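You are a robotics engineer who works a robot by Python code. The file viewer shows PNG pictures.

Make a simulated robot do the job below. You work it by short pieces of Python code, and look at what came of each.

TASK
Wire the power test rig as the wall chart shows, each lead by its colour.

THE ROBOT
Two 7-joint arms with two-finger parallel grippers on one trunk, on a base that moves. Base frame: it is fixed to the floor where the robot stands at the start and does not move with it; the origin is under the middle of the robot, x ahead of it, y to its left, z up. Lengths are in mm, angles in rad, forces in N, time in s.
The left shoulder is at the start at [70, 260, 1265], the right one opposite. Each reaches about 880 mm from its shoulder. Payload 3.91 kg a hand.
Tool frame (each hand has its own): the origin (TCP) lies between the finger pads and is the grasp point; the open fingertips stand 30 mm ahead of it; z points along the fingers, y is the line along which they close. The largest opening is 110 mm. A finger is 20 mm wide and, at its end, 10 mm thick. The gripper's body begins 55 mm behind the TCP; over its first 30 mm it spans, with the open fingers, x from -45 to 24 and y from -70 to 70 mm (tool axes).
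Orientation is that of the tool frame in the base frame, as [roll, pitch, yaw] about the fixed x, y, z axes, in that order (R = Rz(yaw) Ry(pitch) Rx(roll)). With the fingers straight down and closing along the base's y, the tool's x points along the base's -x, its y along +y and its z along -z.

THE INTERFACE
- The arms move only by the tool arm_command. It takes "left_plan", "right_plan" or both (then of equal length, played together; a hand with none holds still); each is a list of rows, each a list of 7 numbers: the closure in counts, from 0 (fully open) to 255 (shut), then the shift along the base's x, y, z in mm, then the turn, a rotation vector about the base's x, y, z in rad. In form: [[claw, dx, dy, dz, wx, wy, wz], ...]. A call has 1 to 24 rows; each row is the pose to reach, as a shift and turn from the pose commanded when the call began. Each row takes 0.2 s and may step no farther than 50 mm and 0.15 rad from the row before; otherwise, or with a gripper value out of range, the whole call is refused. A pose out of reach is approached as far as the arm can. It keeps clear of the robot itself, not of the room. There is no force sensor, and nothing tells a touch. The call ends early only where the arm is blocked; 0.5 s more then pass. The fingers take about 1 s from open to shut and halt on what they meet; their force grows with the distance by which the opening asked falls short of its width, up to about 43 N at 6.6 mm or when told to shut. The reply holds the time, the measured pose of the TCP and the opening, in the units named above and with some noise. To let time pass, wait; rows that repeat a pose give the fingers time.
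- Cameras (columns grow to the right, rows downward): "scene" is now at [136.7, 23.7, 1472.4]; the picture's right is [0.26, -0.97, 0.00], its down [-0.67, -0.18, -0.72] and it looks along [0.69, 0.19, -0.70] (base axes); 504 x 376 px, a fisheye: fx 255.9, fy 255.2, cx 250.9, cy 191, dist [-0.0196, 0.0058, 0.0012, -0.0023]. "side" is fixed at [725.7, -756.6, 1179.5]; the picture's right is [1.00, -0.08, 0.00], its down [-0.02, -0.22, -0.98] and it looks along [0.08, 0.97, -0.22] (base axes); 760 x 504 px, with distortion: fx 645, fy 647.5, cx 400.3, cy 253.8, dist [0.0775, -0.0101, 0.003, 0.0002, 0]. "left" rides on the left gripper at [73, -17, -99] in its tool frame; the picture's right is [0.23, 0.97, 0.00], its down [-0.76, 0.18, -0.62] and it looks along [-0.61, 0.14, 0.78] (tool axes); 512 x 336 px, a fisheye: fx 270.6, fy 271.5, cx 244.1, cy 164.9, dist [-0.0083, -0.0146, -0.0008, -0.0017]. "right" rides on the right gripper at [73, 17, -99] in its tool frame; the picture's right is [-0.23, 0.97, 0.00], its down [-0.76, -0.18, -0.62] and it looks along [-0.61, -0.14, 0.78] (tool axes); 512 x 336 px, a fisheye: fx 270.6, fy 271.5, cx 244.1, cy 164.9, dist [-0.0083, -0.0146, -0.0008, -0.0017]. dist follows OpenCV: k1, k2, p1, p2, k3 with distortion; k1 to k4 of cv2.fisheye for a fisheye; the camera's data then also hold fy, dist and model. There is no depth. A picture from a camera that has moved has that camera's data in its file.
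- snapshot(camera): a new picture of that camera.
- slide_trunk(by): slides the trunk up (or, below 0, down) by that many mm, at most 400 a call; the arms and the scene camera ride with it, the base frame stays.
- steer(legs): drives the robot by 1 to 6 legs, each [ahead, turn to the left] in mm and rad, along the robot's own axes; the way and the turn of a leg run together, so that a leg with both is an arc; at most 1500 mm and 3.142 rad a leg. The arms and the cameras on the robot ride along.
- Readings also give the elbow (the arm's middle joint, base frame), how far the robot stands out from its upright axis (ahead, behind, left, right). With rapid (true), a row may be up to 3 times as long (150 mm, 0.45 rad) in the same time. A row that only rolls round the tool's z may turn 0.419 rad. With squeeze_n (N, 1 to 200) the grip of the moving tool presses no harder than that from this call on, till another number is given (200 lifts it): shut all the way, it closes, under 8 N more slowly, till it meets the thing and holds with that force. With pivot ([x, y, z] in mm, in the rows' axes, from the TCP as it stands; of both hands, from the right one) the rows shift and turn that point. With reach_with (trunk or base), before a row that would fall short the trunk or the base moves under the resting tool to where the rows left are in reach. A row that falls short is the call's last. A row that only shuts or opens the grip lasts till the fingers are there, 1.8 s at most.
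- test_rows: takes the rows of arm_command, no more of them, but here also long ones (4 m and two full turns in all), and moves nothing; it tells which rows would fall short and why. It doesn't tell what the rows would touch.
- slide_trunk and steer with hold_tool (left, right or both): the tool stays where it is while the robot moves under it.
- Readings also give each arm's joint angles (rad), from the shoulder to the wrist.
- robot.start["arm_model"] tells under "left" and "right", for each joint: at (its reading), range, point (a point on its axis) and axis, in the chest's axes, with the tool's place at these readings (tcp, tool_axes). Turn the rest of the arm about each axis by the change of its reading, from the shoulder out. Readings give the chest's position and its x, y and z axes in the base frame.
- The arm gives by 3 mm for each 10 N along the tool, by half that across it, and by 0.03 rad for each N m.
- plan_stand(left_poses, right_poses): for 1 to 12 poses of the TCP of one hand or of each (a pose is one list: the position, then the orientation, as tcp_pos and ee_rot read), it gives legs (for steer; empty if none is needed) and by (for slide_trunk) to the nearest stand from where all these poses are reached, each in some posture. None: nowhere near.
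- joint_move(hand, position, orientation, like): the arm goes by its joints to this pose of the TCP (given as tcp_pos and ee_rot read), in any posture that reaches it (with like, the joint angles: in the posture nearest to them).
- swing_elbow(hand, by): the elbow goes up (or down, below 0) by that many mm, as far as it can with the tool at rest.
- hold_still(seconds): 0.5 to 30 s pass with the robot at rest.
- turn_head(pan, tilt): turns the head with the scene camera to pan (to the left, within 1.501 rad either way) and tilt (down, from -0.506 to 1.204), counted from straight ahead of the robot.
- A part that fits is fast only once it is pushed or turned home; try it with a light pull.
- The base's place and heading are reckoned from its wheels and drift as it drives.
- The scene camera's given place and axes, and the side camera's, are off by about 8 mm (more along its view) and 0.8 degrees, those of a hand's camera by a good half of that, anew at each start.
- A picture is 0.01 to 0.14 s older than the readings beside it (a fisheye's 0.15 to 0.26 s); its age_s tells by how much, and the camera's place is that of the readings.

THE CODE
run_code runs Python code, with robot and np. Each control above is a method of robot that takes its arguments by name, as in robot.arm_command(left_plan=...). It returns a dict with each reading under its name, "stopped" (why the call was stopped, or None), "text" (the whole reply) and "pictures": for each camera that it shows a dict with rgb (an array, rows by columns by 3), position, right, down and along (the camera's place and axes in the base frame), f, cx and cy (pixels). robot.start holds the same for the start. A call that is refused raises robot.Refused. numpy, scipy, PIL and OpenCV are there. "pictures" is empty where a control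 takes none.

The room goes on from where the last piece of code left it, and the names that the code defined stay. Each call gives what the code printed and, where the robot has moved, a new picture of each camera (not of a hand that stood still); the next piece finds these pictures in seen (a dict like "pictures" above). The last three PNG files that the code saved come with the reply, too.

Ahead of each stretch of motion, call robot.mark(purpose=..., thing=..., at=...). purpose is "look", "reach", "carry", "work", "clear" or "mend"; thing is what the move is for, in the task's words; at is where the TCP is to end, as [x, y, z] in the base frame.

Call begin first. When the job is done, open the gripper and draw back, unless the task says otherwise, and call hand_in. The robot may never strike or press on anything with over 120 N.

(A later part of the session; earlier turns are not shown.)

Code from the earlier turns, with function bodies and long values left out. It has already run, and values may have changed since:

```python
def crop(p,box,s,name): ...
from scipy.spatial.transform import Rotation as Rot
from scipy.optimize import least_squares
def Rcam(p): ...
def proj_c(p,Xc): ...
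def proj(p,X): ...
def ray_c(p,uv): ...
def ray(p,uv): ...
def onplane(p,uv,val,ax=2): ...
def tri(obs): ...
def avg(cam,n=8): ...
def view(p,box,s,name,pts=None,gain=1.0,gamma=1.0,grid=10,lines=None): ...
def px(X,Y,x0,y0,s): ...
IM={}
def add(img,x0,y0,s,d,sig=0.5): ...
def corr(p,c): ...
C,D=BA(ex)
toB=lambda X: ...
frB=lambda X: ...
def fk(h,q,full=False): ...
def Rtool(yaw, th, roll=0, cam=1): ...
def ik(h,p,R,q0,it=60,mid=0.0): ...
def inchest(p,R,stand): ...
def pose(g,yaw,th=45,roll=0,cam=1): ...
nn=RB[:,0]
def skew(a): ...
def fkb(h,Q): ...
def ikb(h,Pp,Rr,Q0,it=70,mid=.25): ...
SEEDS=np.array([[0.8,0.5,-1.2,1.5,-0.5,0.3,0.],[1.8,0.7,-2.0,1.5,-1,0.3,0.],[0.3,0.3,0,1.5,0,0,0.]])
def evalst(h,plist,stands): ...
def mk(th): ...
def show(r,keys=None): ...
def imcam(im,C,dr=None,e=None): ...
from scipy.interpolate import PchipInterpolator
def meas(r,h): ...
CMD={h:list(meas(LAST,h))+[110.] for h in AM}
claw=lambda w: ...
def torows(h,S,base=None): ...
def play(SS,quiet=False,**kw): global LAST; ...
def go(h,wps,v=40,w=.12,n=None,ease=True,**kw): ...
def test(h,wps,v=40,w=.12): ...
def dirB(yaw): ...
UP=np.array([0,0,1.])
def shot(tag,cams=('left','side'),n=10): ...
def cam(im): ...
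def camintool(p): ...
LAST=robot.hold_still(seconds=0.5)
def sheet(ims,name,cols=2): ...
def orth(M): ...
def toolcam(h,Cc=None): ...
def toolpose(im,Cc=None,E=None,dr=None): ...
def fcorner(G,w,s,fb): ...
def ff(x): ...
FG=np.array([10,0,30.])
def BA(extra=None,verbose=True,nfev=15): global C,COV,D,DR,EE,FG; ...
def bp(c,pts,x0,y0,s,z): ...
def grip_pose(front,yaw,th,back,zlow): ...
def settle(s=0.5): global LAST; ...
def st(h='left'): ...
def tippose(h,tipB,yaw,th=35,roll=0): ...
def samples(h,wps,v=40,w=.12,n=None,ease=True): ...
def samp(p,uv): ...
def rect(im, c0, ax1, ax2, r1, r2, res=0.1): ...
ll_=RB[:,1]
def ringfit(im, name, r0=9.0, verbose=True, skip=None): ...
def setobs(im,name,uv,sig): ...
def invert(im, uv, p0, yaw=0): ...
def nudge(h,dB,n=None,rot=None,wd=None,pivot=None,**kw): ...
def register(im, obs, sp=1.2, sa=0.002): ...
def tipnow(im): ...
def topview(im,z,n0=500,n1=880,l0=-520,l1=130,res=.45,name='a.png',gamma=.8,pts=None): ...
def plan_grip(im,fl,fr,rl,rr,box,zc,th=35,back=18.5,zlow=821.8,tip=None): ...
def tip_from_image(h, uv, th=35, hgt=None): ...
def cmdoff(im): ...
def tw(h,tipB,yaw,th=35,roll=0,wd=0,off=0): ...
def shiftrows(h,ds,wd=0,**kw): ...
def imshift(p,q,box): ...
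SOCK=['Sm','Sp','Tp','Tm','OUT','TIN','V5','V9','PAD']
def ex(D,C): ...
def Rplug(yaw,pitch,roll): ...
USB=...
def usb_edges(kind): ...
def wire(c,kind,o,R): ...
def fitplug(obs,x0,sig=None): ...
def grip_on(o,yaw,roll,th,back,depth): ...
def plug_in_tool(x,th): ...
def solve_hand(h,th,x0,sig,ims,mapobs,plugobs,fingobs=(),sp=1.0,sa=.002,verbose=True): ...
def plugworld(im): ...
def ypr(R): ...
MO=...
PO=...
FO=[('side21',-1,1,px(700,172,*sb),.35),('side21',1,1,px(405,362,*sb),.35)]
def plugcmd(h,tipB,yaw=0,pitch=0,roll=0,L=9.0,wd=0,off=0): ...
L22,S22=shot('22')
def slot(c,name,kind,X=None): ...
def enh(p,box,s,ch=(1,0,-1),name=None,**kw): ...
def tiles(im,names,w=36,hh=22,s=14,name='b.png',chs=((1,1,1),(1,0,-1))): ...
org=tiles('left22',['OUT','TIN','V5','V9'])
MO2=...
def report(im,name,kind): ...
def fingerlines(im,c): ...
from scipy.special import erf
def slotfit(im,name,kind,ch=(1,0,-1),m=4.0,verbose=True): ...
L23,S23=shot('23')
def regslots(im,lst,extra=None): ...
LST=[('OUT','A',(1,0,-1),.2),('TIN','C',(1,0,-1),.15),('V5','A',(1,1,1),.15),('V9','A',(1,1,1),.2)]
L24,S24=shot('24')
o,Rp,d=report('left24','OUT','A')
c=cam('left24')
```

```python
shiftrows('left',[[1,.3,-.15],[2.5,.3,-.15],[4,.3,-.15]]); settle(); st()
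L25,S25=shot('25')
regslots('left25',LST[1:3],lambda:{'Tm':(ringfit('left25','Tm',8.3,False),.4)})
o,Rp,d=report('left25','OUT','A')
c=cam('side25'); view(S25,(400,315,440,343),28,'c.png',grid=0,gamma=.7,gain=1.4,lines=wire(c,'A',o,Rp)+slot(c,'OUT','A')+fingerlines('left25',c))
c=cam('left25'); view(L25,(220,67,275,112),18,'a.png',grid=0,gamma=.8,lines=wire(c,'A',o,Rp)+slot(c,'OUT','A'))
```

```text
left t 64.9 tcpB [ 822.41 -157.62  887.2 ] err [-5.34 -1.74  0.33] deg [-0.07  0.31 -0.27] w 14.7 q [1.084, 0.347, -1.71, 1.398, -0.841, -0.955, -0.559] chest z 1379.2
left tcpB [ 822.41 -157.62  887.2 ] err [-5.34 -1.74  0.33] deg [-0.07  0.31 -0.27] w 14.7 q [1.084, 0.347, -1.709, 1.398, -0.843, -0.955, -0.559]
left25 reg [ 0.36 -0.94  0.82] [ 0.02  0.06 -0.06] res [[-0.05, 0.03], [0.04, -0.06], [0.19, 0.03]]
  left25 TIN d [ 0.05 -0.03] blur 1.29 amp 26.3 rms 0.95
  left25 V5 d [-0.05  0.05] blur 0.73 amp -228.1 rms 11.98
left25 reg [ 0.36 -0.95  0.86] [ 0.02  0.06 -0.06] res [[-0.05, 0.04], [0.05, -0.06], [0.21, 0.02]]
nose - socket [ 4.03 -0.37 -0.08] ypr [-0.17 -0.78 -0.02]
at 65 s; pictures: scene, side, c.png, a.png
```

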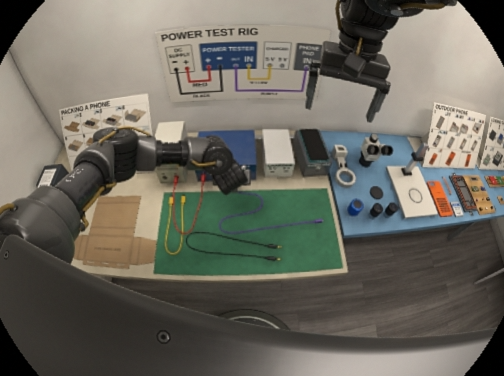

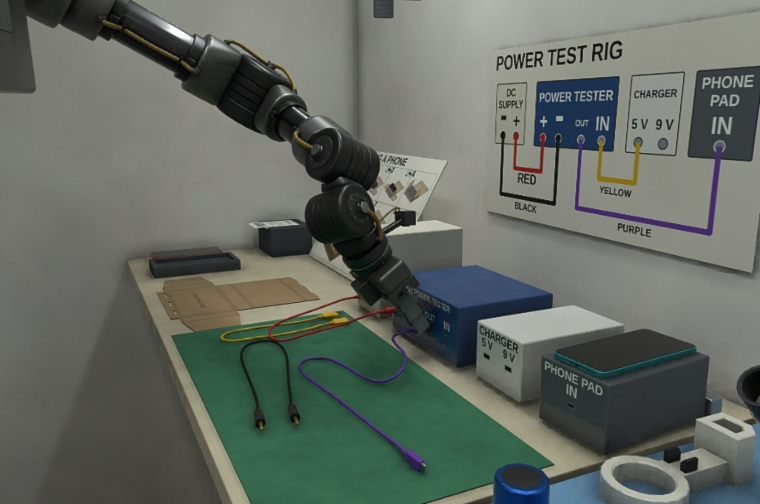

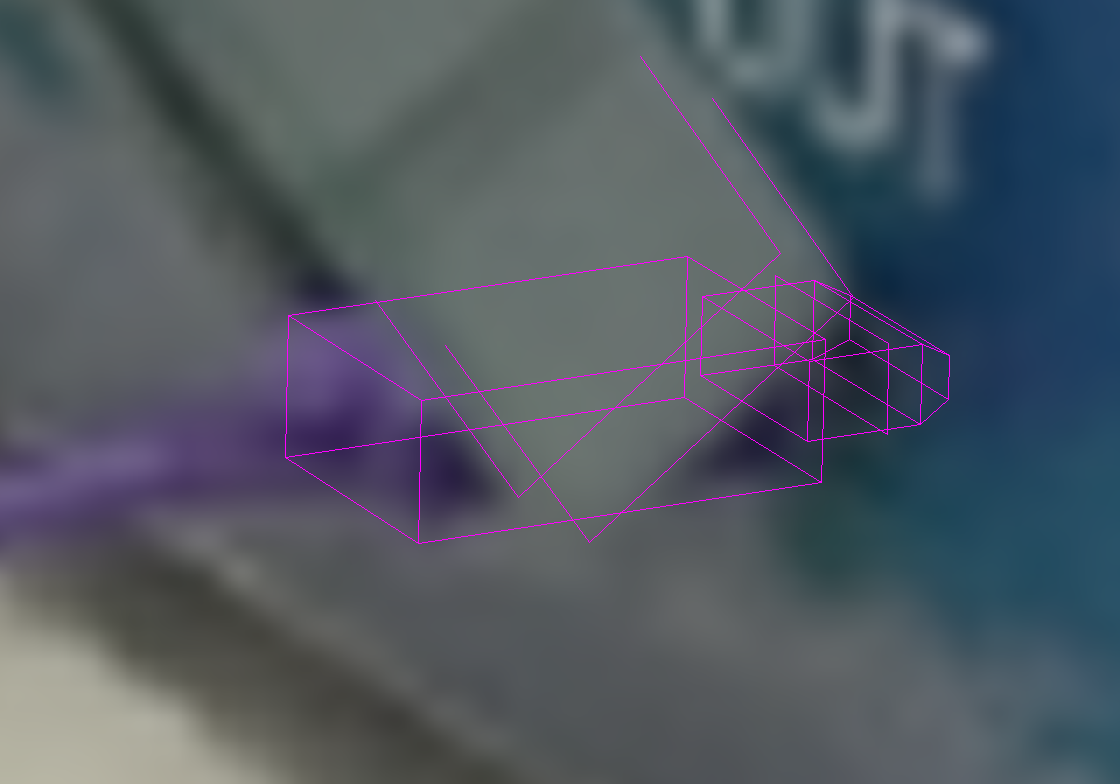

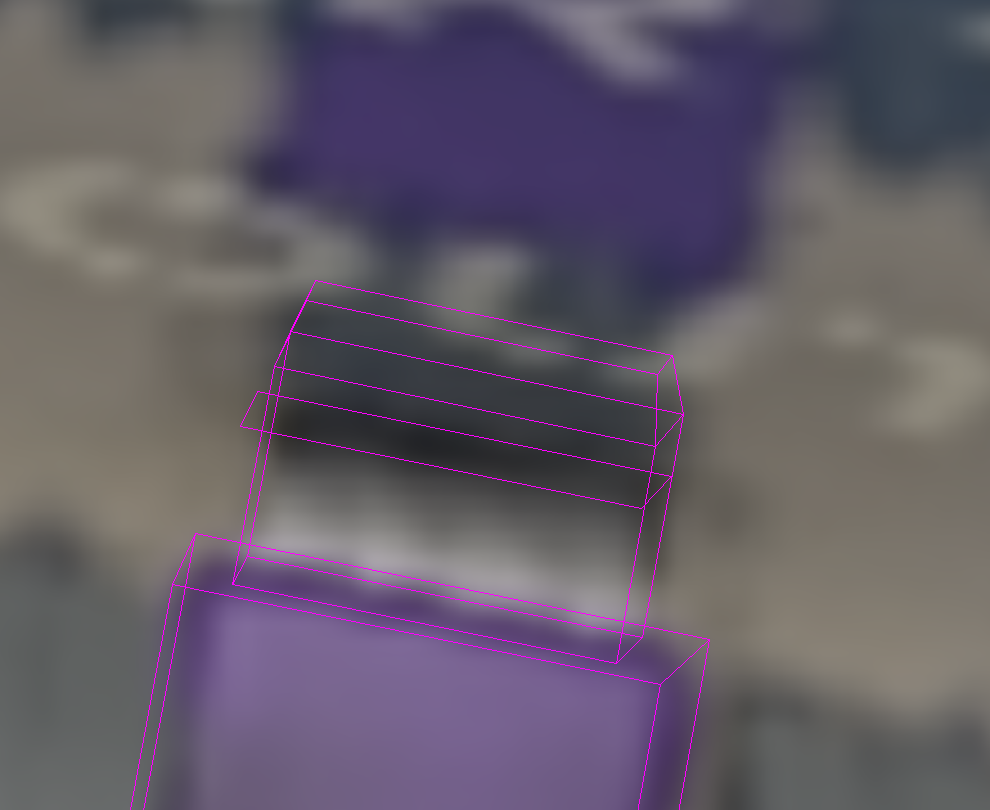

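```python
shiftrows('left',[[2,0,0],[4,0,0],[5.7,0,0],[7,0,0]]); settle(); st()
L26,S26=shot('26')
regslots('left26',LST[1:3])
o,Rp,d=report('left26','OUT','A')
view(S26,(400,315,440,343),28,'c.png',grid=0,gamma=.7,gain=1.4)
view(L26,(205,72,290,122),16,'a.png',grid=0,gamma=.7)
```

```text
left t 66.5 tcpB [ 827.82 -156.81  887.3 ] err [-6.93 -0.92  0.43] deg [-0.07  0.42 -0.27] w 14.7 q [1.1, 0.339, -1.735, 1.375, -0.829, -0.929, -0.555] chest z 1379.7
left tcpB [ 827.82 -156.81  887.3 ] err [-6.93 -0.92  0.43] deg [-0.03  0.54 -0.23] w 14.7 q [1.1, 0.339, -1.733, 1.375, -0.831, -0.927, -0.555]
left26 reg [0.51 0.42 1.37] [ 0.   -0.01 -0.14] res [[0.02, 0.1], [-0.02, -0.12]]
  left26 TIN d [-0.01 -0.1 ] blur 1.23 amp 21.1 rms 0.83
  left26 V5 d [0.03 0.12] blur 0.70 amp -205.4 rms 15.28
left26 reg [0.5  0.42 1.36] [ 0.   -0.01 -0.14] res [[0.02, 0.1], [-0.02, -0.12]]
nose - socket [ 9.09 -0.88 -0.7 ] ypr [-0.04 -0.95  0.12]
at 67 s; pictures: scene, left, side, c.png, a.png
```

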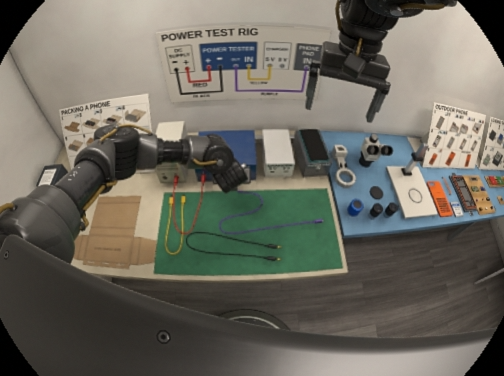

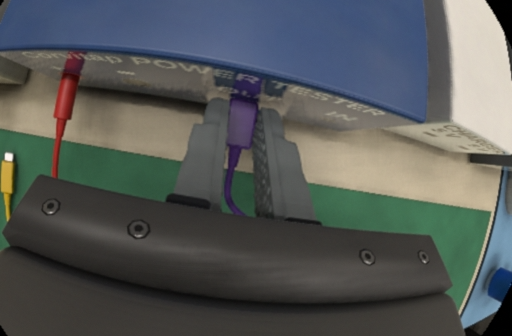

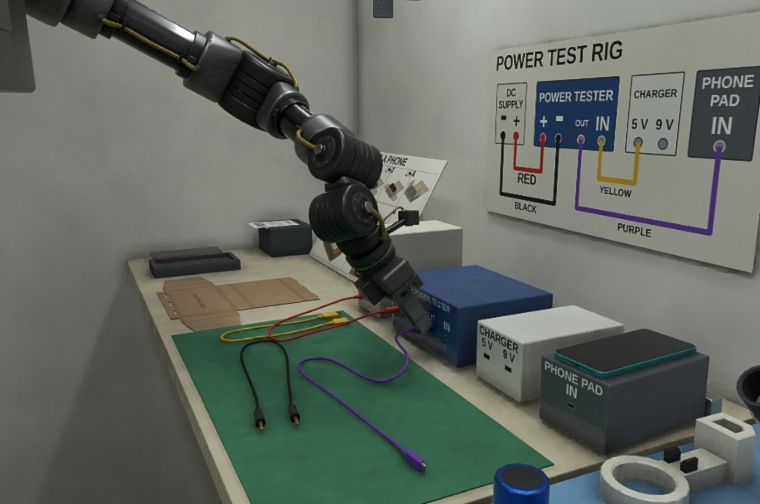

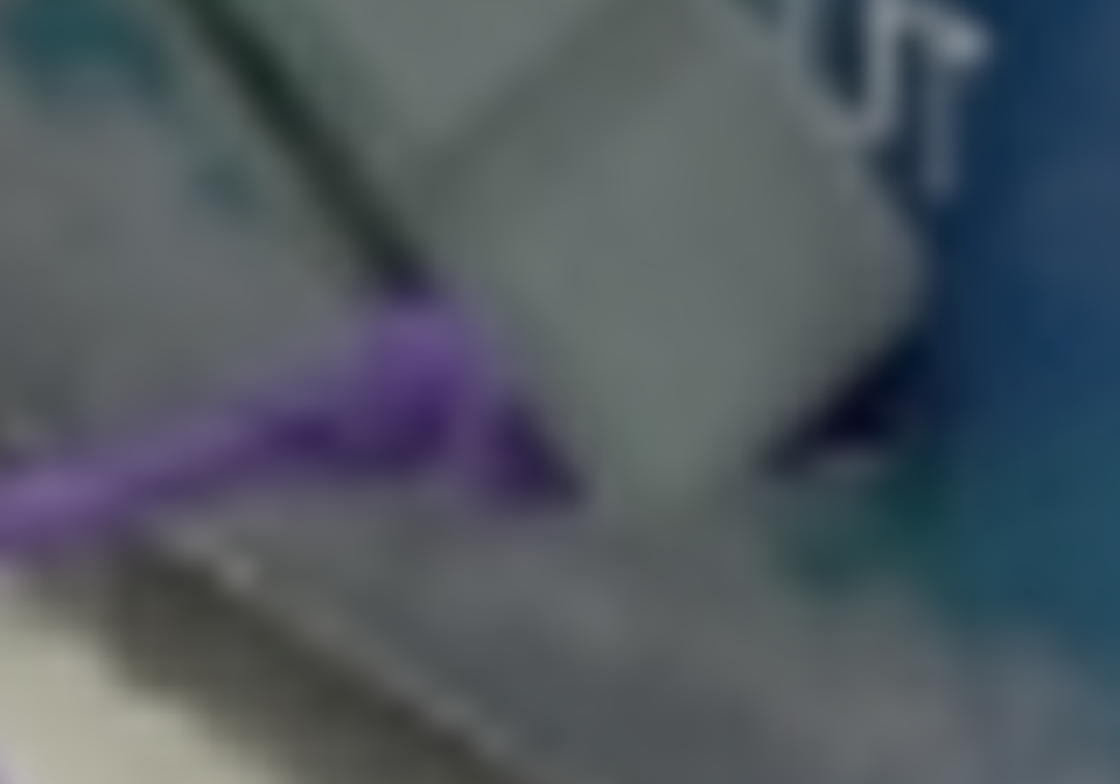

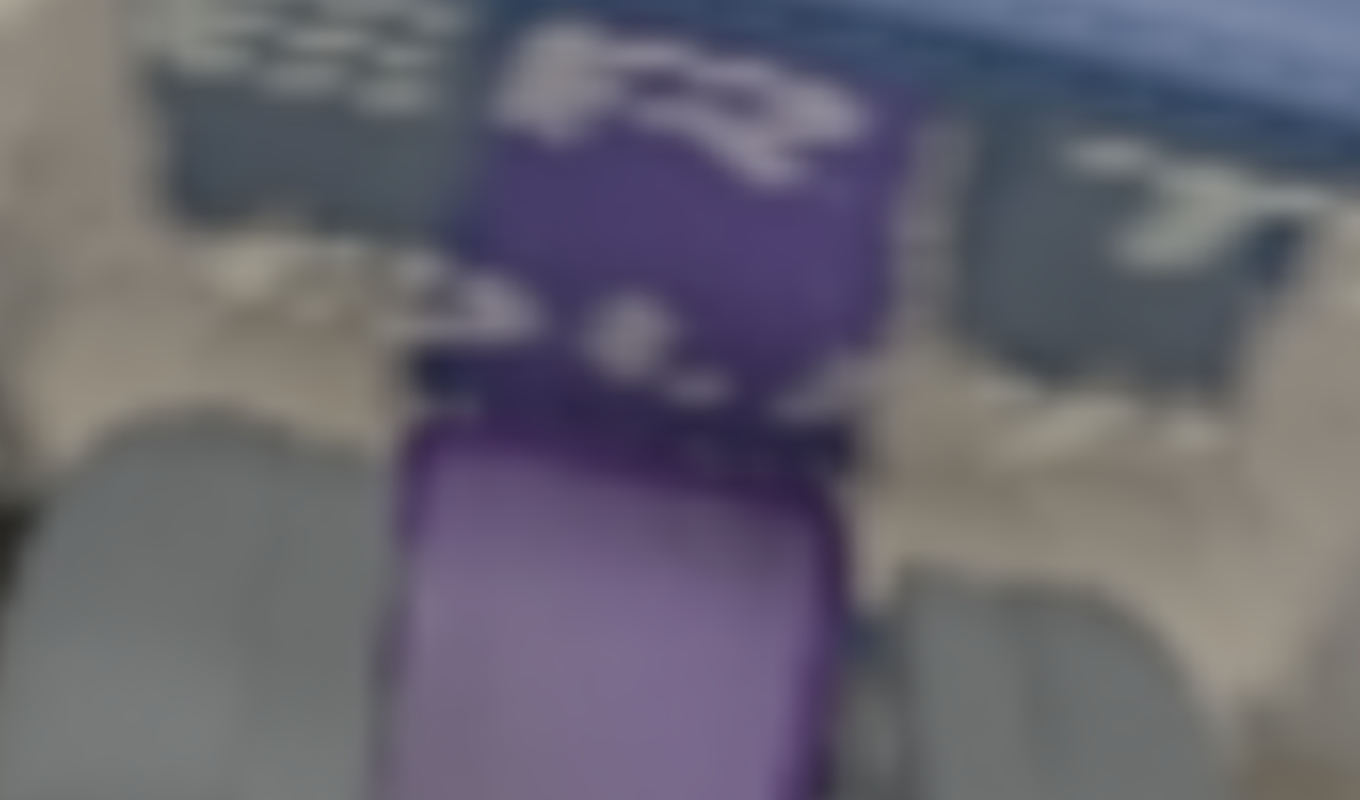

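```python
nudge('left',[1.5,0,0],n=1); settle(); st()
L27,S27=shot('27'); regslots('left27',LST[1:3]); o,Rp,d=report('left27','OUT','A')
nudge('left',[-7.8,0,0],n=3); settle(); st()
L28,S28=shot('28'); regslots('left28',LST[1:3]); o,Rp,d=report('left28','OUT','A')
sheet([view(p,(220,80,275,112),14,None,grid=0,gamma=.7) for p in (L26,L27,L28)],'a.png',2)
SC28,=shot('28',('scene',)); topview('scene28',826,name='b.png')
view(S28,(385,430,445,485),16,'c.png',grid=0,gamma=.7)
```

```text
left t 67.5 tcpB [ 827.86 -156.71  887.2 ] err [-8.39 -0.83  0.33] deg [-0.17  0.36 -0.33] w 14.7 q [1.101, 0.34, -1.737, 1.374, -0.824, -0.925, -0.559] chest z 1379.5
left tcpB [ 827.91 -156.85  887.3 ] err [-8.34 -0.96  0.43] deg [-0.07  0.54 -0.21] w 14.7 q [1.1, 0.337, -1.733, 1.37, -0.829, -0.923, -0.557]
left27 reg [0.18 0.41 0.82] [-0.   -0.   -0.09] res [[0.01, 0.06], [-0.01, -0.08]]
  left27 TIN d [-0.03 -0.07] blur 1.35 amp 26.5 rms 0.86
  left27 V5 d [0.   0.07] blur 0.73 amp -206.3 rms 15.08
left27 reg [0.19 0.41 0.82] [-0.   -0.   -0.09] res [[0.01, 0.07], [-0.01, -0.08]]
nose - socket [ 9.06 -0.58 -0.26] ypr [-0.08 -1.    0.16]
left t 68.9 tcpB [ 827.59 -156.82  886.9 ] err [-0.85 -0.94  0.03] deg [-0.12 -0.1  -0.13] w 14.7 q [1.098, 0.342, -1.737, 1.389, -0.824, -0.948, -0.55] chest z 1378.8
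left tcpB [ 827.56 -156.92  886.9 ] err [-0.89 -1.03  0.03] deg [-0.12 -0.21 -0.13] w 14.7 q [1.098, 0.342, -1.737, 1.389, -0.824, -0.948, -0.55]
left28 reg [ 0.13 -0.06  1.13] [ 0.01 -0.02 -0.06] res [[0.02, 0.04], [-0.03, -0.05]]
  left28 TIN d [-0.02 -0.04] blur 1.34 amp 26.6 rms 0.92
  left28 V5 d [0.03 0.05] blur 0.77 amp -223.2 rms 13.36
left28 reg [ 0.13 -0.06  1.14] [ 0.01 -0.02 -0.06] res [[0.02, 0.04], [-0.03, -0.05]]
nose - socket [ 9.   -0.47  0.22] ypr [ 0.14 -0.33  0.08]
at 69 s; pictures: scene, side, a.png, b.png, c.png
```

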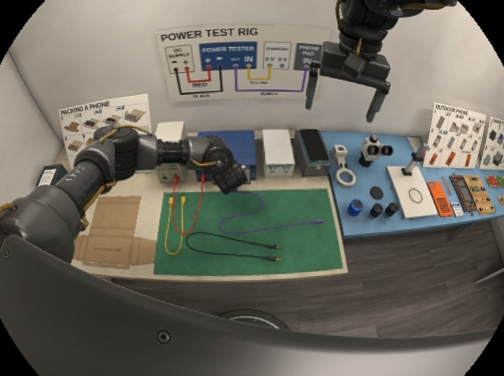

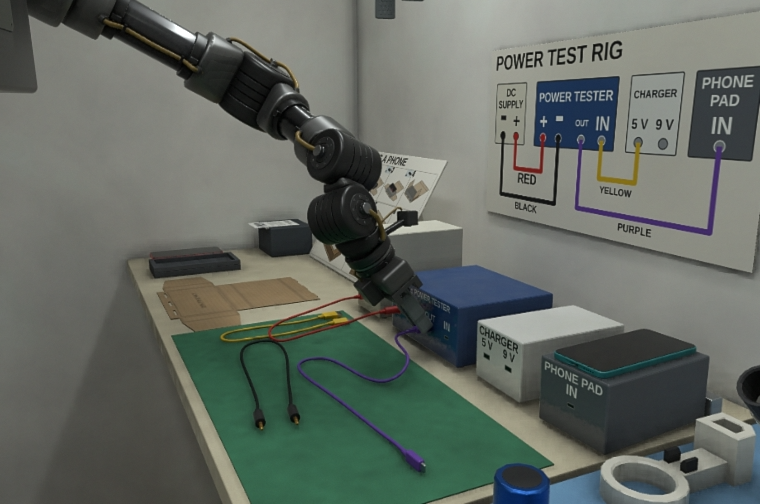

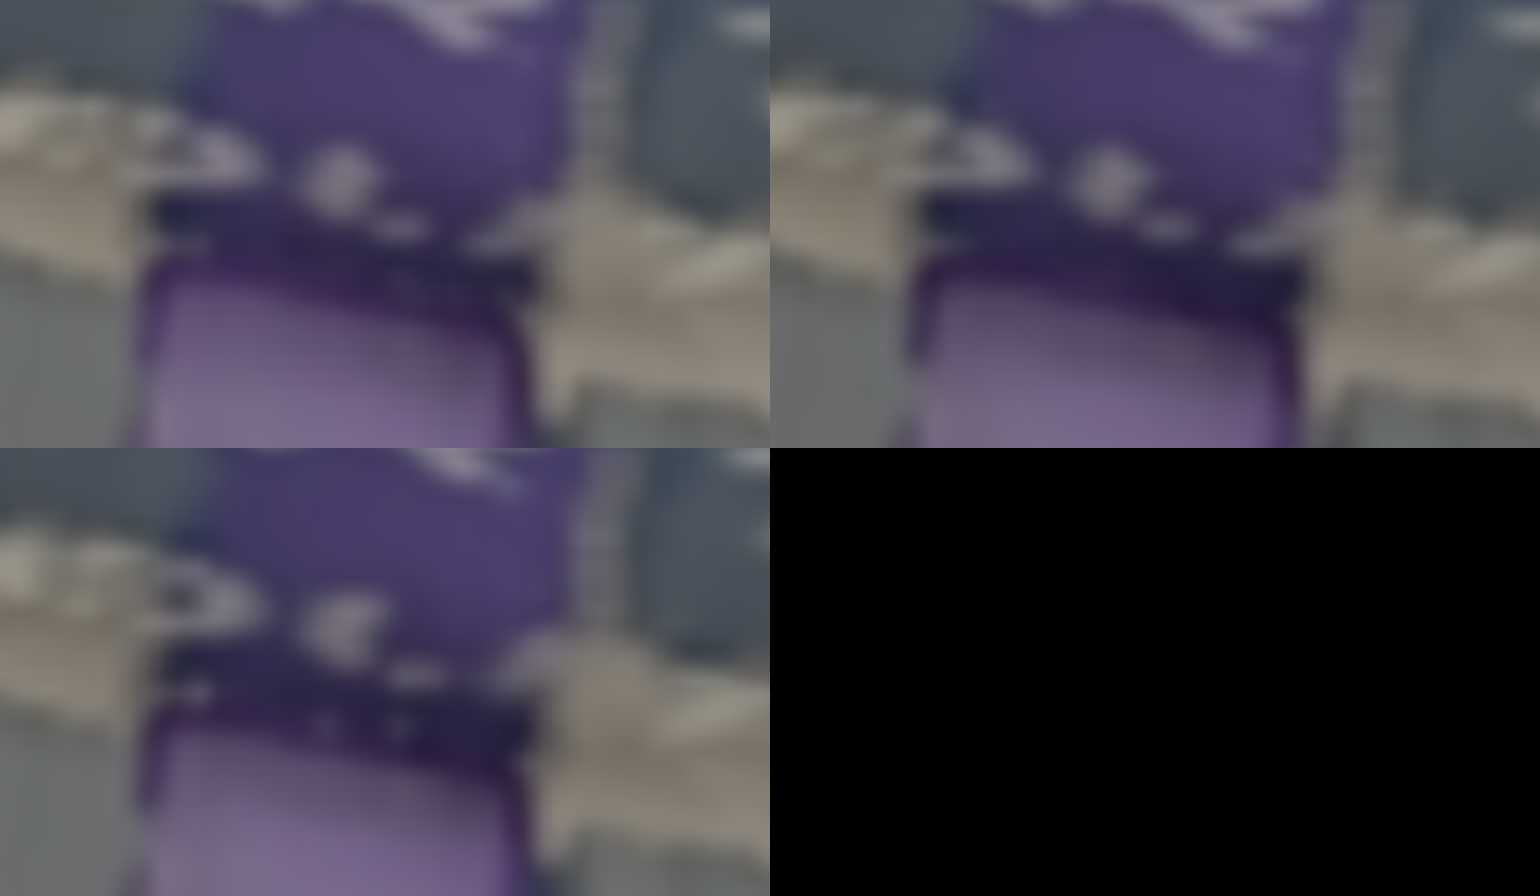

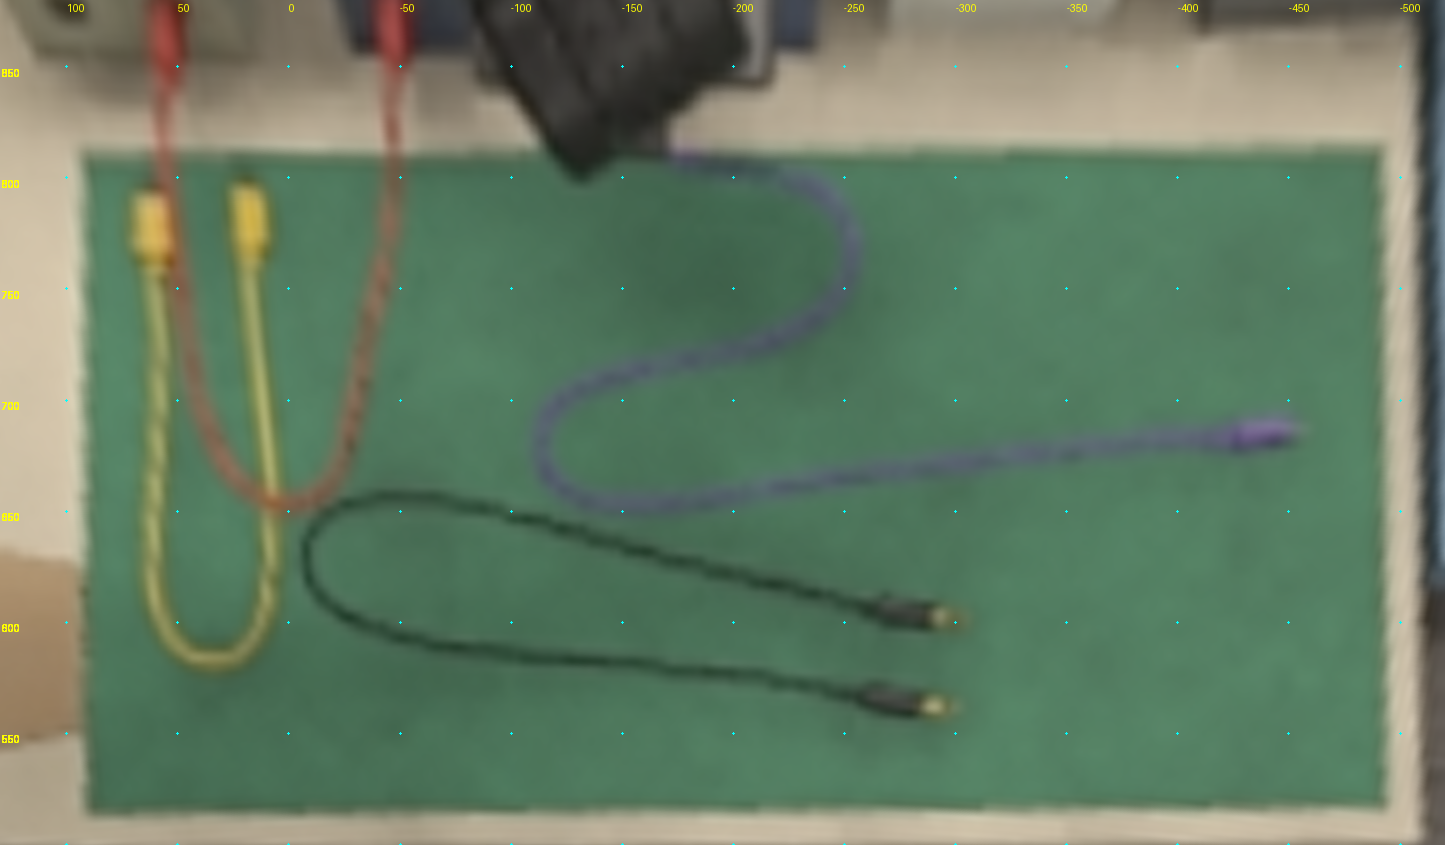

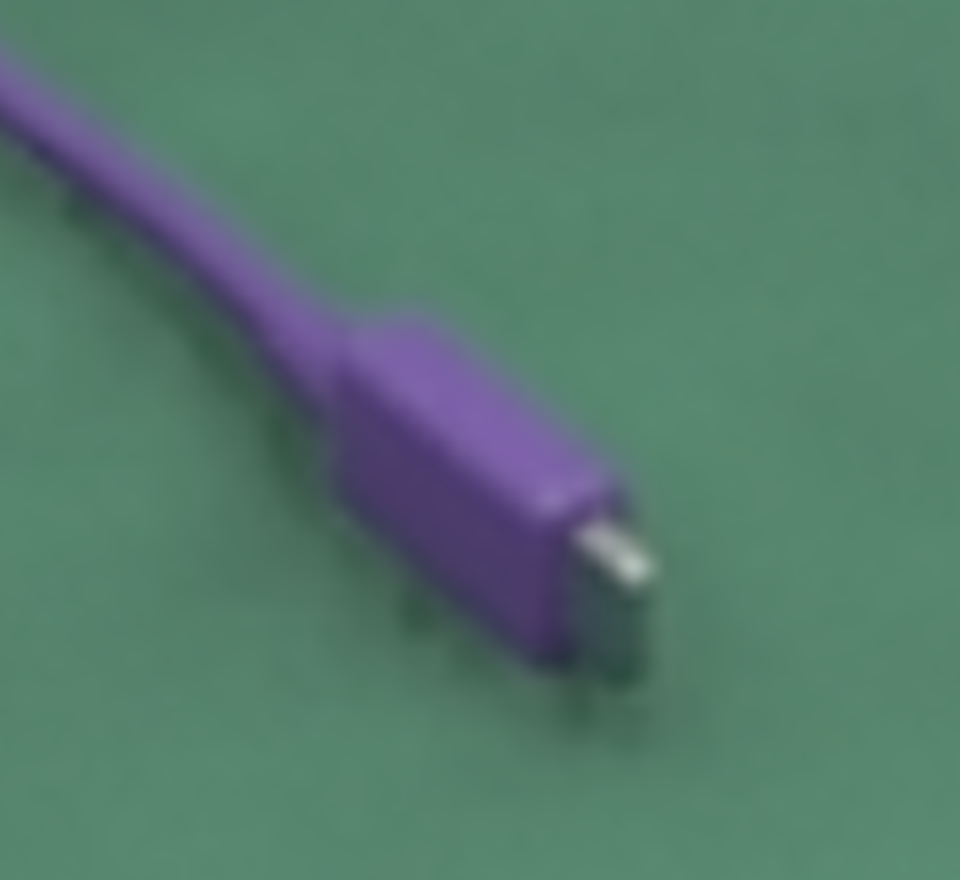

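```python
CMD['right']=list(meas(LAST,'right'))+[110.]
yawC=-82.5; fC=D['pC']+12.3*dirB(yawC); sL=dirB(yawC+90)
pgC,RgC=grip_pose(fC,yawC,35,18,828.5)
preR=pgC+38*UP+8*sL
p,R,_=CMD['left']
fY=frB([790,61,826]); pgY,RgY=grip_pose(fY,0,35,19,822)
wl=[(p-35*R[:,2],R,24),(frB([775,-60,925]),RgY,26),(pgY+frB([4,8,55]),RgY,26)]
wr=[(preR,RgC,30)]
test('left',wl); test('right',wr+[(pgC-7*UP,RgC,30)])
Rs=Rtool(0,35); test('right',wr+[(pgC-7*UP,RgC,30),(D['PAD']-80*nn-23*Rs[:,2],Rs,None),(D['PAD']-15*nn-23*Rs[:,2],Rs,None)])
def chest(p,R):
    o=np.array(LAST['chest position']); A=np.array(LAST['chest axes']); return A@(p-o),A@R
def simq(h,S):
    q=np.array(LAST[h+'_joint angles']); out=[]
    for p,R,_ in S:
        pc,Rc=chest(p,R); q,e,m=ik(h,pc,Rc,q,25,0.05); out.append((q,e,m,fk(h,q,True)[2]))
    return out
o_=np.array(LAST['chest position']); A_=np.array(LAST['chest axes'])
for q,e,m,pts in simq('right',samples('right',wr))[::3]: print(q,'%.4f %.2f'%(e,m),toB(pts[3]@A_+o_),toB(pts[5]@A_+o_))
```

```text
9 every row is in reach
15 right hand would fall short: row 2, 3, 4, 5, 6, 7, 8, 9, 10, 11, 12, 13, 14, 15 (row 2: joint 3, 7 at its end (1 is at the shoulder); short by 18.0 mm and 0.297 rad; another posture of the arm reaches the last pose; with reach_with the robot looks for a place from which the rows are in reach)
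22 right hand would fall short: row 1, 2, 3, 4, 5, 6, 7, 8, 9, 10, 11, 12, 13, 14, 15, 16, 17 (row 1: joint 3, 7 at its end (1 is at the shoulder); short by 13.0 mm and 0.244 rad; another posture of the arm reaches the last pose; with reach_with the robot looks for a place from which the rows are in reach)
[ 2.48 -0.08 -2.55  1.69 -0.45  0.82 -3.  ] 0.0106 0.00 [ 463.88 -459.42 1660.75] [ 695.93 -371.67 1482.89]
[ 2.41 -0.24 -2.57  1.69 -0.27  0.8  -3.  ] 0.3082 0.00 [ 488.76 -404.22 1633.08] [ 691.91 -303.82 1422.93]
[ 2.35 -0.4  -2.57  1.69 -0.11  0.8  -3.  ] 0.6286 0.00 [ 503.21 -348.52 1599.3 ] [ 671.19 -237.31 1362.66]
[ 2.29 -0.4  -2.57  1.59  0.05  0.92 -3.  ] 0.9789 0.00 [ 514.27 -351.17 1584.99] [ 686.32 -219.39 1361.86]
[ 2.3  -0.4  -2.57  1.54  0.34  1.03 -3.  ] 1.3796 0.00 [ 511.83 -350.58 1588.29] [ 687.2  -198.75 1386.01]
[ 2.36 -0.4  -2.57  1.54  0.64  1.09 -3.  ] 1.7710 0.00 [ 500.76 -347.93 1602.26] [ 671.31 -184.95 1417.48]
[ 2.39 -0.4  -2.57  1.55  0.79  1.11 -3.  ] 2.0228 0.00 [ 493.5  -346.18 1610.68] [ 659.27 -180.09 1434.4 ]
at 69 s; pictures: scene, side
```

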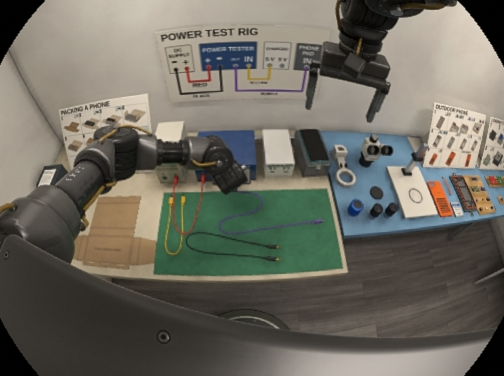

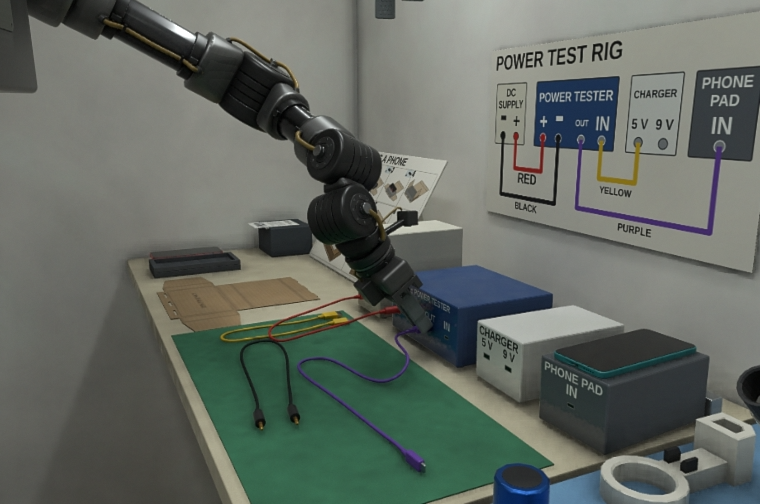

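```python
robot.mark(purpose='clear',thing='purple lead, large plug',at=wl[-1][0].tolist())
play({'left':[(p+frB([1,0,0]),R,26)]},quiet=True)
wl[0]=(wl[0][0],wl[0][1],26)
go('left',wl,v=35); settle(); st()
L29,S29=shot('29')
o_=np.array(LAST['chest position']); A_=np.array(LAST['chest axes'])
def best_q(h,p,R):
    pc,Rc=chest(p,R); Q,e,m=ikb(h,np.tile(pc,(3,1)),np.tile(Rc,(3,1,1)),SEEDS); print(Q,m); return Q[m.argmax()]
pj=pgC+70*UP+8*sL
qj=best_q('right',pj,RgC); best_q('right',pgC-7*UP,RgC); best_q('right',D['PAD']-15*nn-23*Rs[:,2],Rs)
q0=np.array(LAST['right_joint angles'])
for s in np.linspace(0,1,9):
    pp,RR,pts,_=fk('right',q0+(qj-q0)*s,True); print(toB(pp@A_+o_),'elbow',toB(pts[3]@A_+o_),'wrist',toB(pts[5]@A_+o_))
view(L29,(170,40,340,200),7,'a.png',grid=0,gamma=.8)
```

```text
left t 72.8 tcpB [766.01  69.42 906.8 ] err [-0.25  0.42  0.37] deg [ 0.26 -0.18 -0.01] w 25.3 q [1.056, 0.972, -1.847, 1.894, -0.435, -0.963, -0.89] chest z 1378.5
left tcpB [765.84  69.27 906.8 ] err [-0.42  0.27  0.37] deg [ 0.17 -0.18 -0.08] w 25.3 q [1.056, 0.972, -1.847, 1.894, -0.435, -0.965, -0.888]
[[ 1.41 -0.24 -2.35  1.16 -1.38 -0.13  1.14]
 [ 1.41 -0.24 -2.35  1.16 -1.38 -0.13  1.14]
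 [ 0.58  0.07 -0.92  1.4  -0.17 -1.99 -1.02]] [0.08 0.08 0.02]
[[ 1.16 -0.23 -2.19  0.82 -1.39 -0.38  0.91]
 [ 1.16 -0.23 -2.2   0.83 -1.39 -0.37  0.91]
 [ 0.56  0.06 -0.99  1.19 -0.23 -1.78 -0.88]] [0.08 0.08 0.22]
[[ 0.95  0.27 -1.37  1.01 -0.52 -0.6  -1.6 ]
 [ 0.95  0.27 -1.37  1.01 -0.52 -0.6  -1.6 ]
 [ 0.95  0.27 -1.36  1.01 -0.52 -0.61 -1.61]] [0.67 0.67 0.67]
[ 691.28 -373.74 1305.75] elbow [ 462.21 -479.87 1659.91] wrist [ 691.12 -373.7  1495.75]
[ 718.91 -381.16 1257.43] elbow [ 497.83 -477.32 1623.62] wrist [ 712.81 -371.86 1447.1 ]
[ 738.63 -389.26 1207.12] elbow [ 528.22 -473.54 1583.09] wrist [ 728.06 -368.46 1395.68]
[ 750.07 -397.46 1156.  ] elbow [ 552.84 -468.42 1539.13] wrist [ 736.53 -363.42 1342.43]
[ 753.14 -405.22 1105.26] elbow [ 571.3  -461.87 1492.65] wrist [ 738.02 -356.71 1288.34]
[ 748.02 -411.98 1056.07] elbow [ 583.33 -453.84 1444.59] wrist [ 732.46 -348.33 1234.41]
[ 735.18 -417.27 1009.52] elbow [ 588.79 -444.3  1395.89] wrist [ 719.96 -338.3  1181.66]
[ 715.32 -420.63  966.56] elbow [ 587.71 -433.26 1347.55] wrist [ 700.73 -326.7  1131.07]
[ 689.32 -421.68  927.95] elbow [ 580.22 -420.78 1300.5 ] wrist [ 675.15 -313.62 1083.59]
at 73 s; pictures: scene, left, side, a.png
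```

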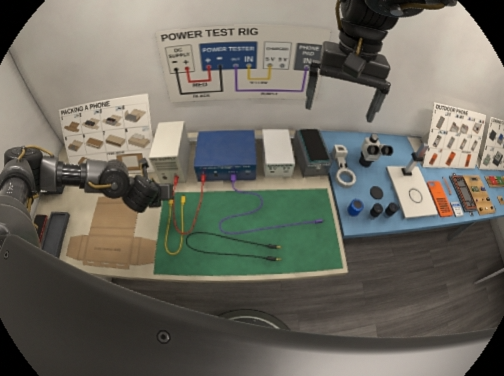

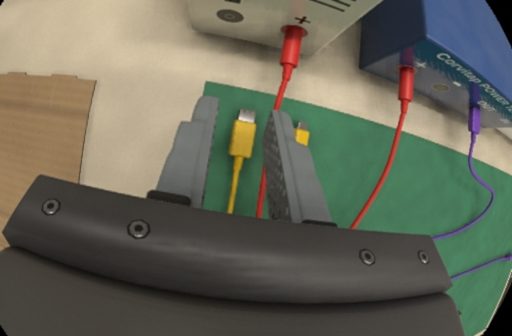

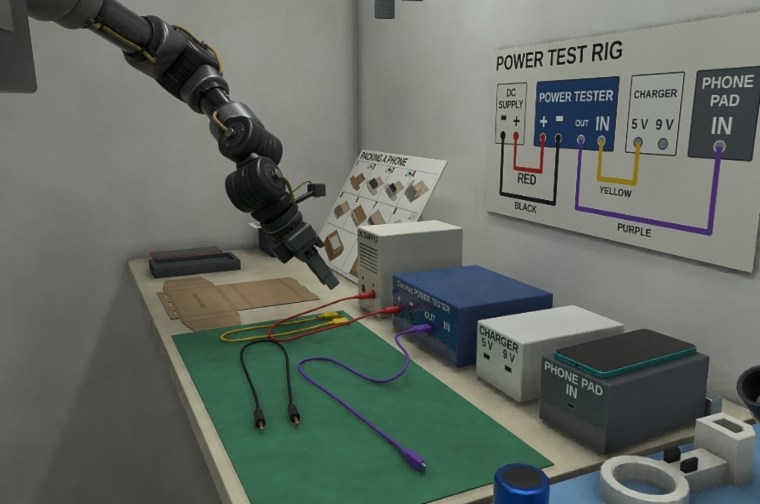

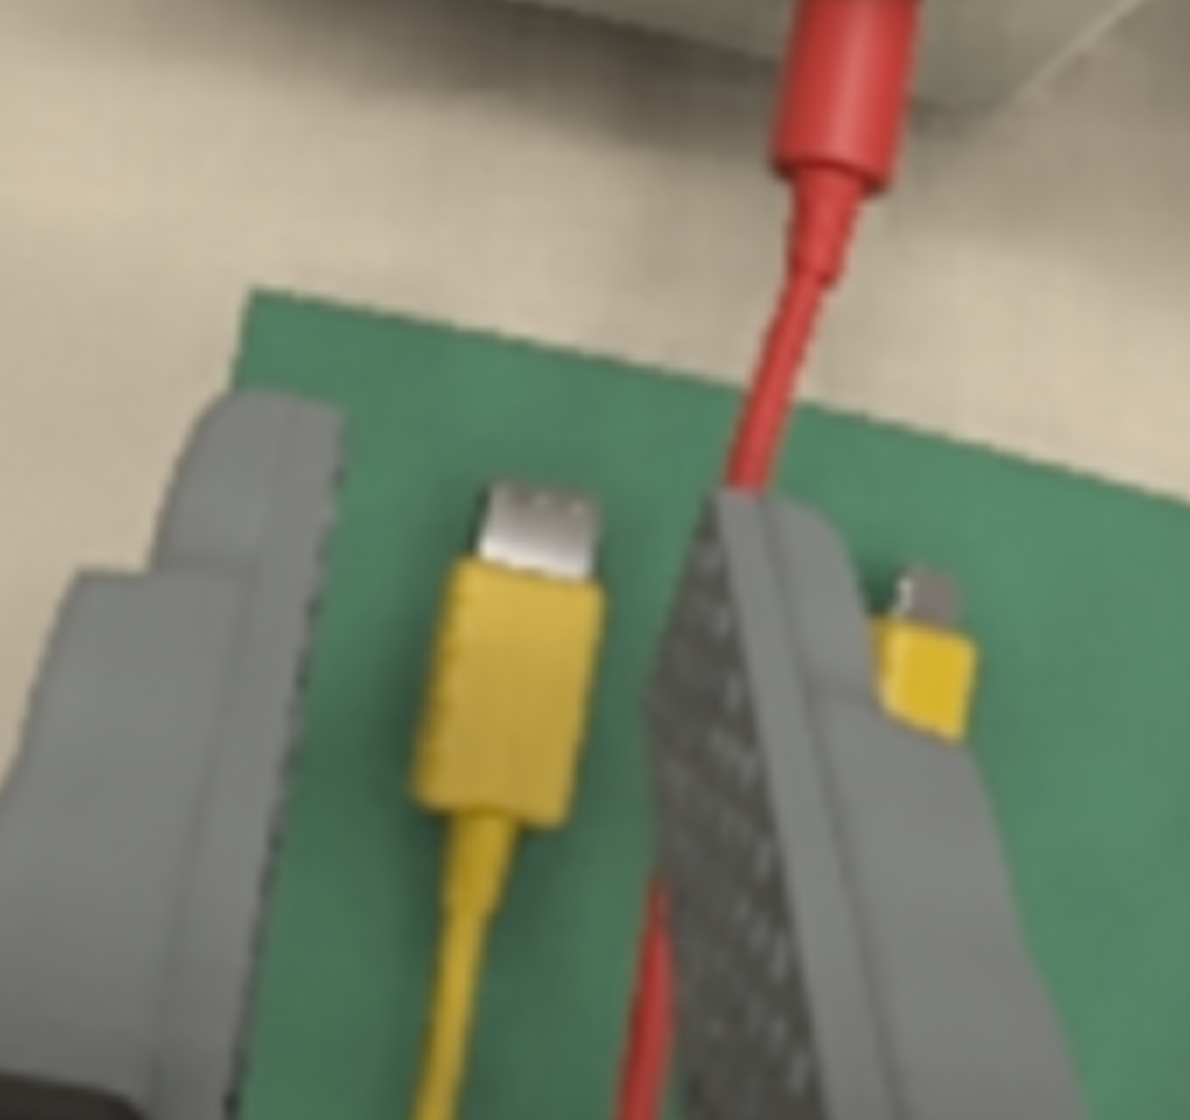

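```python
SEEDS=np.array([[0.8,0.5,-1.2,1.5,-0.5,0.3,0.],[1.8,0.7,-2.0,1.5,-1,0.3,0.],[0.3,0.3,0,1.5,0,0,0.]])
stand=(toB(o_)[0],toB(o_)[1],8.8,o_[2]); print(stand)
for th in (25,30,35,40):
    pl=[pose(D['pC'],-82.5,th,r_) for r_ in (0,15,-15)]+[pose(D['pC']+[0,0,40],-82.5,th),pose(frB([760,-455,880]),-45,th),pose(D['PAD']-16*nn,0,th)]
    for dz in (0,40,-80):
        st_=stand[:3]+(stand[3]+dz,)
        m,Q=evalst('right',pl,[st_]); print('R',th,dz,m[0],Q[0,0])
for th in (35,40):
    pl=[pose(D['pC'],-82.5,th),pose(D['PAD']-16*nn,0,th),pose(D['V5']-16*nn,0,th),pose(D['TIN']-16*nn,0,th),pose(D['Sm']-16*nn,0,th),pose(D['Tm']-16*nn,0,th),pose(frB([778,60,826]),0,th),pose(D['k1'],-100,th),pose(D['k2'],-100,th)]
    for hd,fw,dz in ((8.8,0,-100),(0,0,0),(-6,0,0),(-6,0,-50),(-12,0,0),(0,50,0)):
        st_=(stand[0]+fw*np.cos(np.radians(hd-22.2)),stand[1]+fw*np.sin(np.radians(hd-22.2)),hd,stand[3]+dz)
        m,Q=evalst('left',pl,[st_]); print('L',th,hd,fw,dz,m[0])
```

```text
(np.float64(202.50491938305856), np.float64(-176.28232363359902), 8.8, np.float64(1378.5))
R 25 0 [0.28 0.43 0.23 0.19 0.48 0.57] [ 0.49  0.05 -0.73  1.25 -0.43 -1.73 -0.88]
R 25 40 [0.43 0.58 0.3  0.28 0.54 0.49] [ 0.54  0.05 -0.81  1.07 -0.55 -1.58 -0.7 ]
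R 25 -80 [0.2  0.21 0.1  0.2  0.31 0.59] [ 1.47 -0.09 -2.27  1.33 -1.27 -0.14  1.13]
R 30 0 [0.26 0.39 0.21 0.14 0.5  0.63] [ 0.53  0.06 -0.85  1.21 -0.37 -1.75 -0.84]
R 30 40 [0.4  0.52 0.29 0.26 0.58 0.56] [ 0.56  0.04 -0.92  1.04 -0.44 -1.61 -0.72]
R 30 -80 [0.14 0.17 0.05 0.15 0.28 0.65] [ 1.45 -0.16 -2.31  1.28 -1.32 -0.14  1.16]
R 35 0 [0.24 0.34 0.24 0.12 0.51 0.68] [ 0.56  0.06 -0.99  1.18 -0.24 -1.77 -0.87]
R 35 40 [0.39 0.5  0.27 0.24 0.6  0.61] [ 0.65 -0.01 -1.01  0.88 -0.78 -1.58 -0.33]
R 35 -80 [ 0.09  0.12 -0.01  0.1   0.29  0.73] [ 1.42 -0.23 -2.35  1.21 -1.38 -0.14  1.18]
R 40 0 [0.22 0.3  0.22 0.09 0.51 0.71] [ 0.6   0.05 -1.14  1.13 -0.07 -1.79 -0.93]
R 40 40 [0.37 0.46 0.24 0.22 0.61 0.65] [ 0.66 -0.03 -1.1   0.84 -0.66 -1.61 -0.38]
R 40 -80 [ 0.03  0.08 -0.07  0.04  0.3   0.79] [ 1.38 -0.29 -2.4   1.13 -1.44 -0.14  1.19]
L 35 8.8 0 -100 [ 0.42 -1.    0.42  0.48  0.65  0.43  0.53  0.55  0.66]
L 35 0 0 0 [ 0.56 -1.    0.61  0.76  0.78  0.81  0.71  0.71  0.78]
L 35 -6 0 0 [0.69 0.21 0.74 0.68 0.73 0.79 0.66 0.64 0.73]
L 35 -6 0 -50 [0.73 0.31 0.54 0.52 0.59 0.49 0.51 0.49 0.58]
L 35 -12 0 0 [0.82 0.42 0.65 0.65 0.68 0.72 0.63 0.58 0.66]
L 35 0 50 0 [0.62 0.19 0.67 0.63 0.66 0.73 0.61 0.6  0.68]
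L 40 8.8 0 -100 [ 0.48 -1.    0.47  0.53  0.62  0.58  0.51  0.55  0.66]
L 40 0 0 0 [ 0.6  -1.    0.63  0.74  0.77  0.83  0.71  0.68  0.71]
L 40 -6 0 0 [0.73 0.22 0.72 0.7  0.72 0.77 0.67 0.66 0.7 ]
L 40 -6 0 -50 [0.77 0.32 0.56 0.55 0.58 0.63 0.51 0.5  0.59]
L 40 -12 0 0 [0.86 0.43 0.67 0.68 0.68 0.7  0.64 0.6  0.67]
L 40 0 50 0 [0.65 0.19 0.65 0.64 0.65 0.7  0.62 0.62 0.67]
at 73 s; pictures: none, as the robot has not moved
```

```python
pj=pgC+45*UP+8*sL
pc,Rc=chest(pj,RgC); qj,e,m=ik('right',pc,Rc,[0.56,0.06,-0.99,1.18,-0.24,-1.77,-0.87],60,.2); print(qj,e,m)
for s in np.linspace(0,1,11):
    pp,RR,pts,_=fk('right',q0+(qj-q0)*s,True)
    ext=np.array([pp+RR@np.array(v) for v in [(0,65,30),(0,-65,30),(73,17,-99),(-45,70,-55),(-45,-70,-55)]])@A_+o_
    print(toB(pp@A_+o_),'lowest %.0f'%ext[:,2].min(),'max n %.0f'%toB(ext)[:,0].max(),'elbow',toB(pts[3]@A_+o_),'wrist',toB(pts[5]@A_+o_))
```

```text
[ 0.58  0.07 -0.95  1.33 -0.16 -1.92 -1.  ] 3.568362260965639e-07 0.08606149496552029
[ 691.28 -373.74 1305.75] lowest 1276 max n 751 elbow [ 462.21 -479.87 1659.91] wrist [ 691.12 -373.7  1495.75]
[ 729.27 -300.35 1254.46] lowest 1211 max n 787 elbow [ 507.38 -490.55 1609.74] wrist [ 703.29 -335.39 1439.38]
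[ 757.33 -226.99 1223.81] lowest 1167 max n 813 elbow [ 542.76 -499.4  1552.48] wrist [ 706.89 -300.94 1391.41]
[ 782.61 -168.29 1212.45] lowest 1147 max n 834 elbow [ 567.41 -506.27 1490.  ] wrist [ 706.11 -272.54 1351.66]
[ 810.58 -136.43 1211.03] lowest 1148 max n 873 elbow [ 580.74 -511.08 1424.25] wrist [ 704.4  -251.99 1318.15]
[ 841.02 -137.95 1205.21] lowest 1155 max n 907 elbow [ 582.44 -513.77 1357.21] wrist [ 703.89 -240.5  1287.52]
[ 866.47 -171.92 1181.18] lowest 1143 max n 923 elbow [ 572.49 -514.38 1290.88] wrist [ 704.97 -238.62 1255.79]
[ 874.13 -230.34 1131.65] lowest 1117 max n 907 elbow [ 551.15 -512.97 1227.23] wrist [ 706.21 -246.14 1219.11]
[ 850.76 -300.41 1059.43] lowest 1029 max n 899 elbow [ 518.98 -509.67 1168.17] wrist [ 704.54 -262.18 1174.57]
[ 788.51 -368.06  977.17] lowest 943 max n 855 elbow [ 476.83 -504.64 1115.54] wrist [ 695.75 -285.28 1120.84]
[ 689.32 -421.67  902.95] lowest 878 max n 756 elbow [ 425.84 -498.13 1071.06] wrist [ 675.13 -313.59 1058.57]
at 73 s; pictures: none, as the robot has not moved
```

```python
def seg_samples(h,wps,v=45,w=.14,ease=True):
    # piecewise slerp through waypoints, for turns of over half a circle
    Z=[tuple(CMD[h])]+list(wps); s=[0.]
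    for a,b in zip(Z,Z[1:]): s.append(s[-1]+max(np.linalg.norm(a[0]-b[0])/v,Rot.from_matrix(b[1]@a[1].T).magnitude()/w))
    from scipy.spatial.transform import Slerp
    n=int(np.ceil(s[-1]+1.4)); vel=np.ones(n); vel[0]=.55; vel[-1]=.35; vel[-2]=.75; t=np.minimum(np.cumsum(vel)/vel.sum()*s[-1],s[-1])
    Rs_=Slerp(s,Rot.from_matrix([z[1] for z in Z]))(t).as_matrix(); Y=PchipInterpolator(s,np.array([np.r_[z[0],z[2]] for z in Z]))(t)
    return [(y[:3],R,y[3]) for y,R in zip(Y,Rs_)]
def testS(h,S):
    k=int(np.ceil(len(S)/24)); S=S[::-1][::k][::-1]; r=robot.test_rows(**{h+'_plan':torows(h,S)}); print(len(S),r['text'])
wr=[(frB([700,-400,1150]),Rtool(85,10),70),(frB([700,-420,1010]),Rtool(0,24),40),(pgC+34*UP+8*sL,RgC,30)]
S=seg_samples('right',wr); print(len(S))
testS('right',S)
testS('right',seg_samples('right',wr+[(pgC-7*UP,RgC,30),(frB([720,-440,900]),Rtool(-55,35),0),(D['PAD']-80*nn-23*Rs[:,2],Rs,0),(D['PAD']-15*nn-23*Rs[:,2],Rs,0)]))
for q,e,m,pts in simq('right',S)[::4]: print(q,'%.4f %.2f'%(e,m),toB(pts[3]@A_+o_),toB(pts[5]@A_+o_))
```

```text
33
17 right hand would fall short: row 13, 14, 15, 16, 17 (row 13: joint 3, 7 at its end (1 is at the shoulder); short by 13.0 mm and 3.107 rad; another posture of the arm reaches the last pose; with reach_with the robot looks for a place from which the rows are in reach)
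23 right hand would fall short: row 12, 13, 14, 15, 16, 17, 18, 19, 20, 21 (row 12: joint 3, 7 at its end (1 is at the shoulder); short by 11.0 mm and 3.246 rad; another posture of the arm reaches the last pose; with reach_with the robot looks for a place from which the rows are in reach)
[ 2.43  0.01 -2.41  1.68 -0.66  0.79 -2.97] 0.0000 0.03 [ 471.38 -489.72 1649.99] [ 694.62 -376.35 1486.87]
[ 2.2   0.14 -2.23  1.68 -0.87  0.61 -2.54] 0.0000 0.34 [ 511.21 -547.03 1585.69] [ 701.93 -400.98 1423.75]
[ 2.    0.25 -2.09  1.69 -0.97  0.42 -2.07] 0.0000 0.47 [ 530.61 -591.69 1519.19] [ 700.48 -424.17 1363.17]
[ 1.82  0.35 -2.    1.76 -0.97  0.14 -1.57] 0.0000 0.49 [ 531.61 -630.62 1457.64] [ 679.37 -441.1  1305.04]
[ 1.66  0.41 -1.94  1.84 -0.98 -0.2  -1.06] 0.0000 0.49 [ 528.97 -649.75 1400.81] [ 647.98 -441.62 1247.62]
[ 1.52  0.37 -1.93  1.84 -1.04 -0.51 -0.5 ] 0.0000 0.43 [ 535.35 -638.62 1350.42] [ 625.03 -424.07 1191.98]
[ 1.45  0.17 -2.02  1.69 -1.25 -0.64  0.21] 0.0000 0.22 [ 564.27 -567.87 1320.39] [ 622.24 -378.16 1138.78]
[ 1.39 -0.07 -2.18  1.37 -1.37 -0.47  0.79] 0.0000 0.10 [ 577.7  -480.12 1292.55] [ 644.81 -334.9  1086.34]
[ 1.28 -0.22 -2.24  0.98 -1.42 -0.28  1.01] 0.0000 0.04 [ 567.6  -421.81 1254.73] [ 675.15 -313.62 1047.59]
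at 73 s; pictures: scene, side
```

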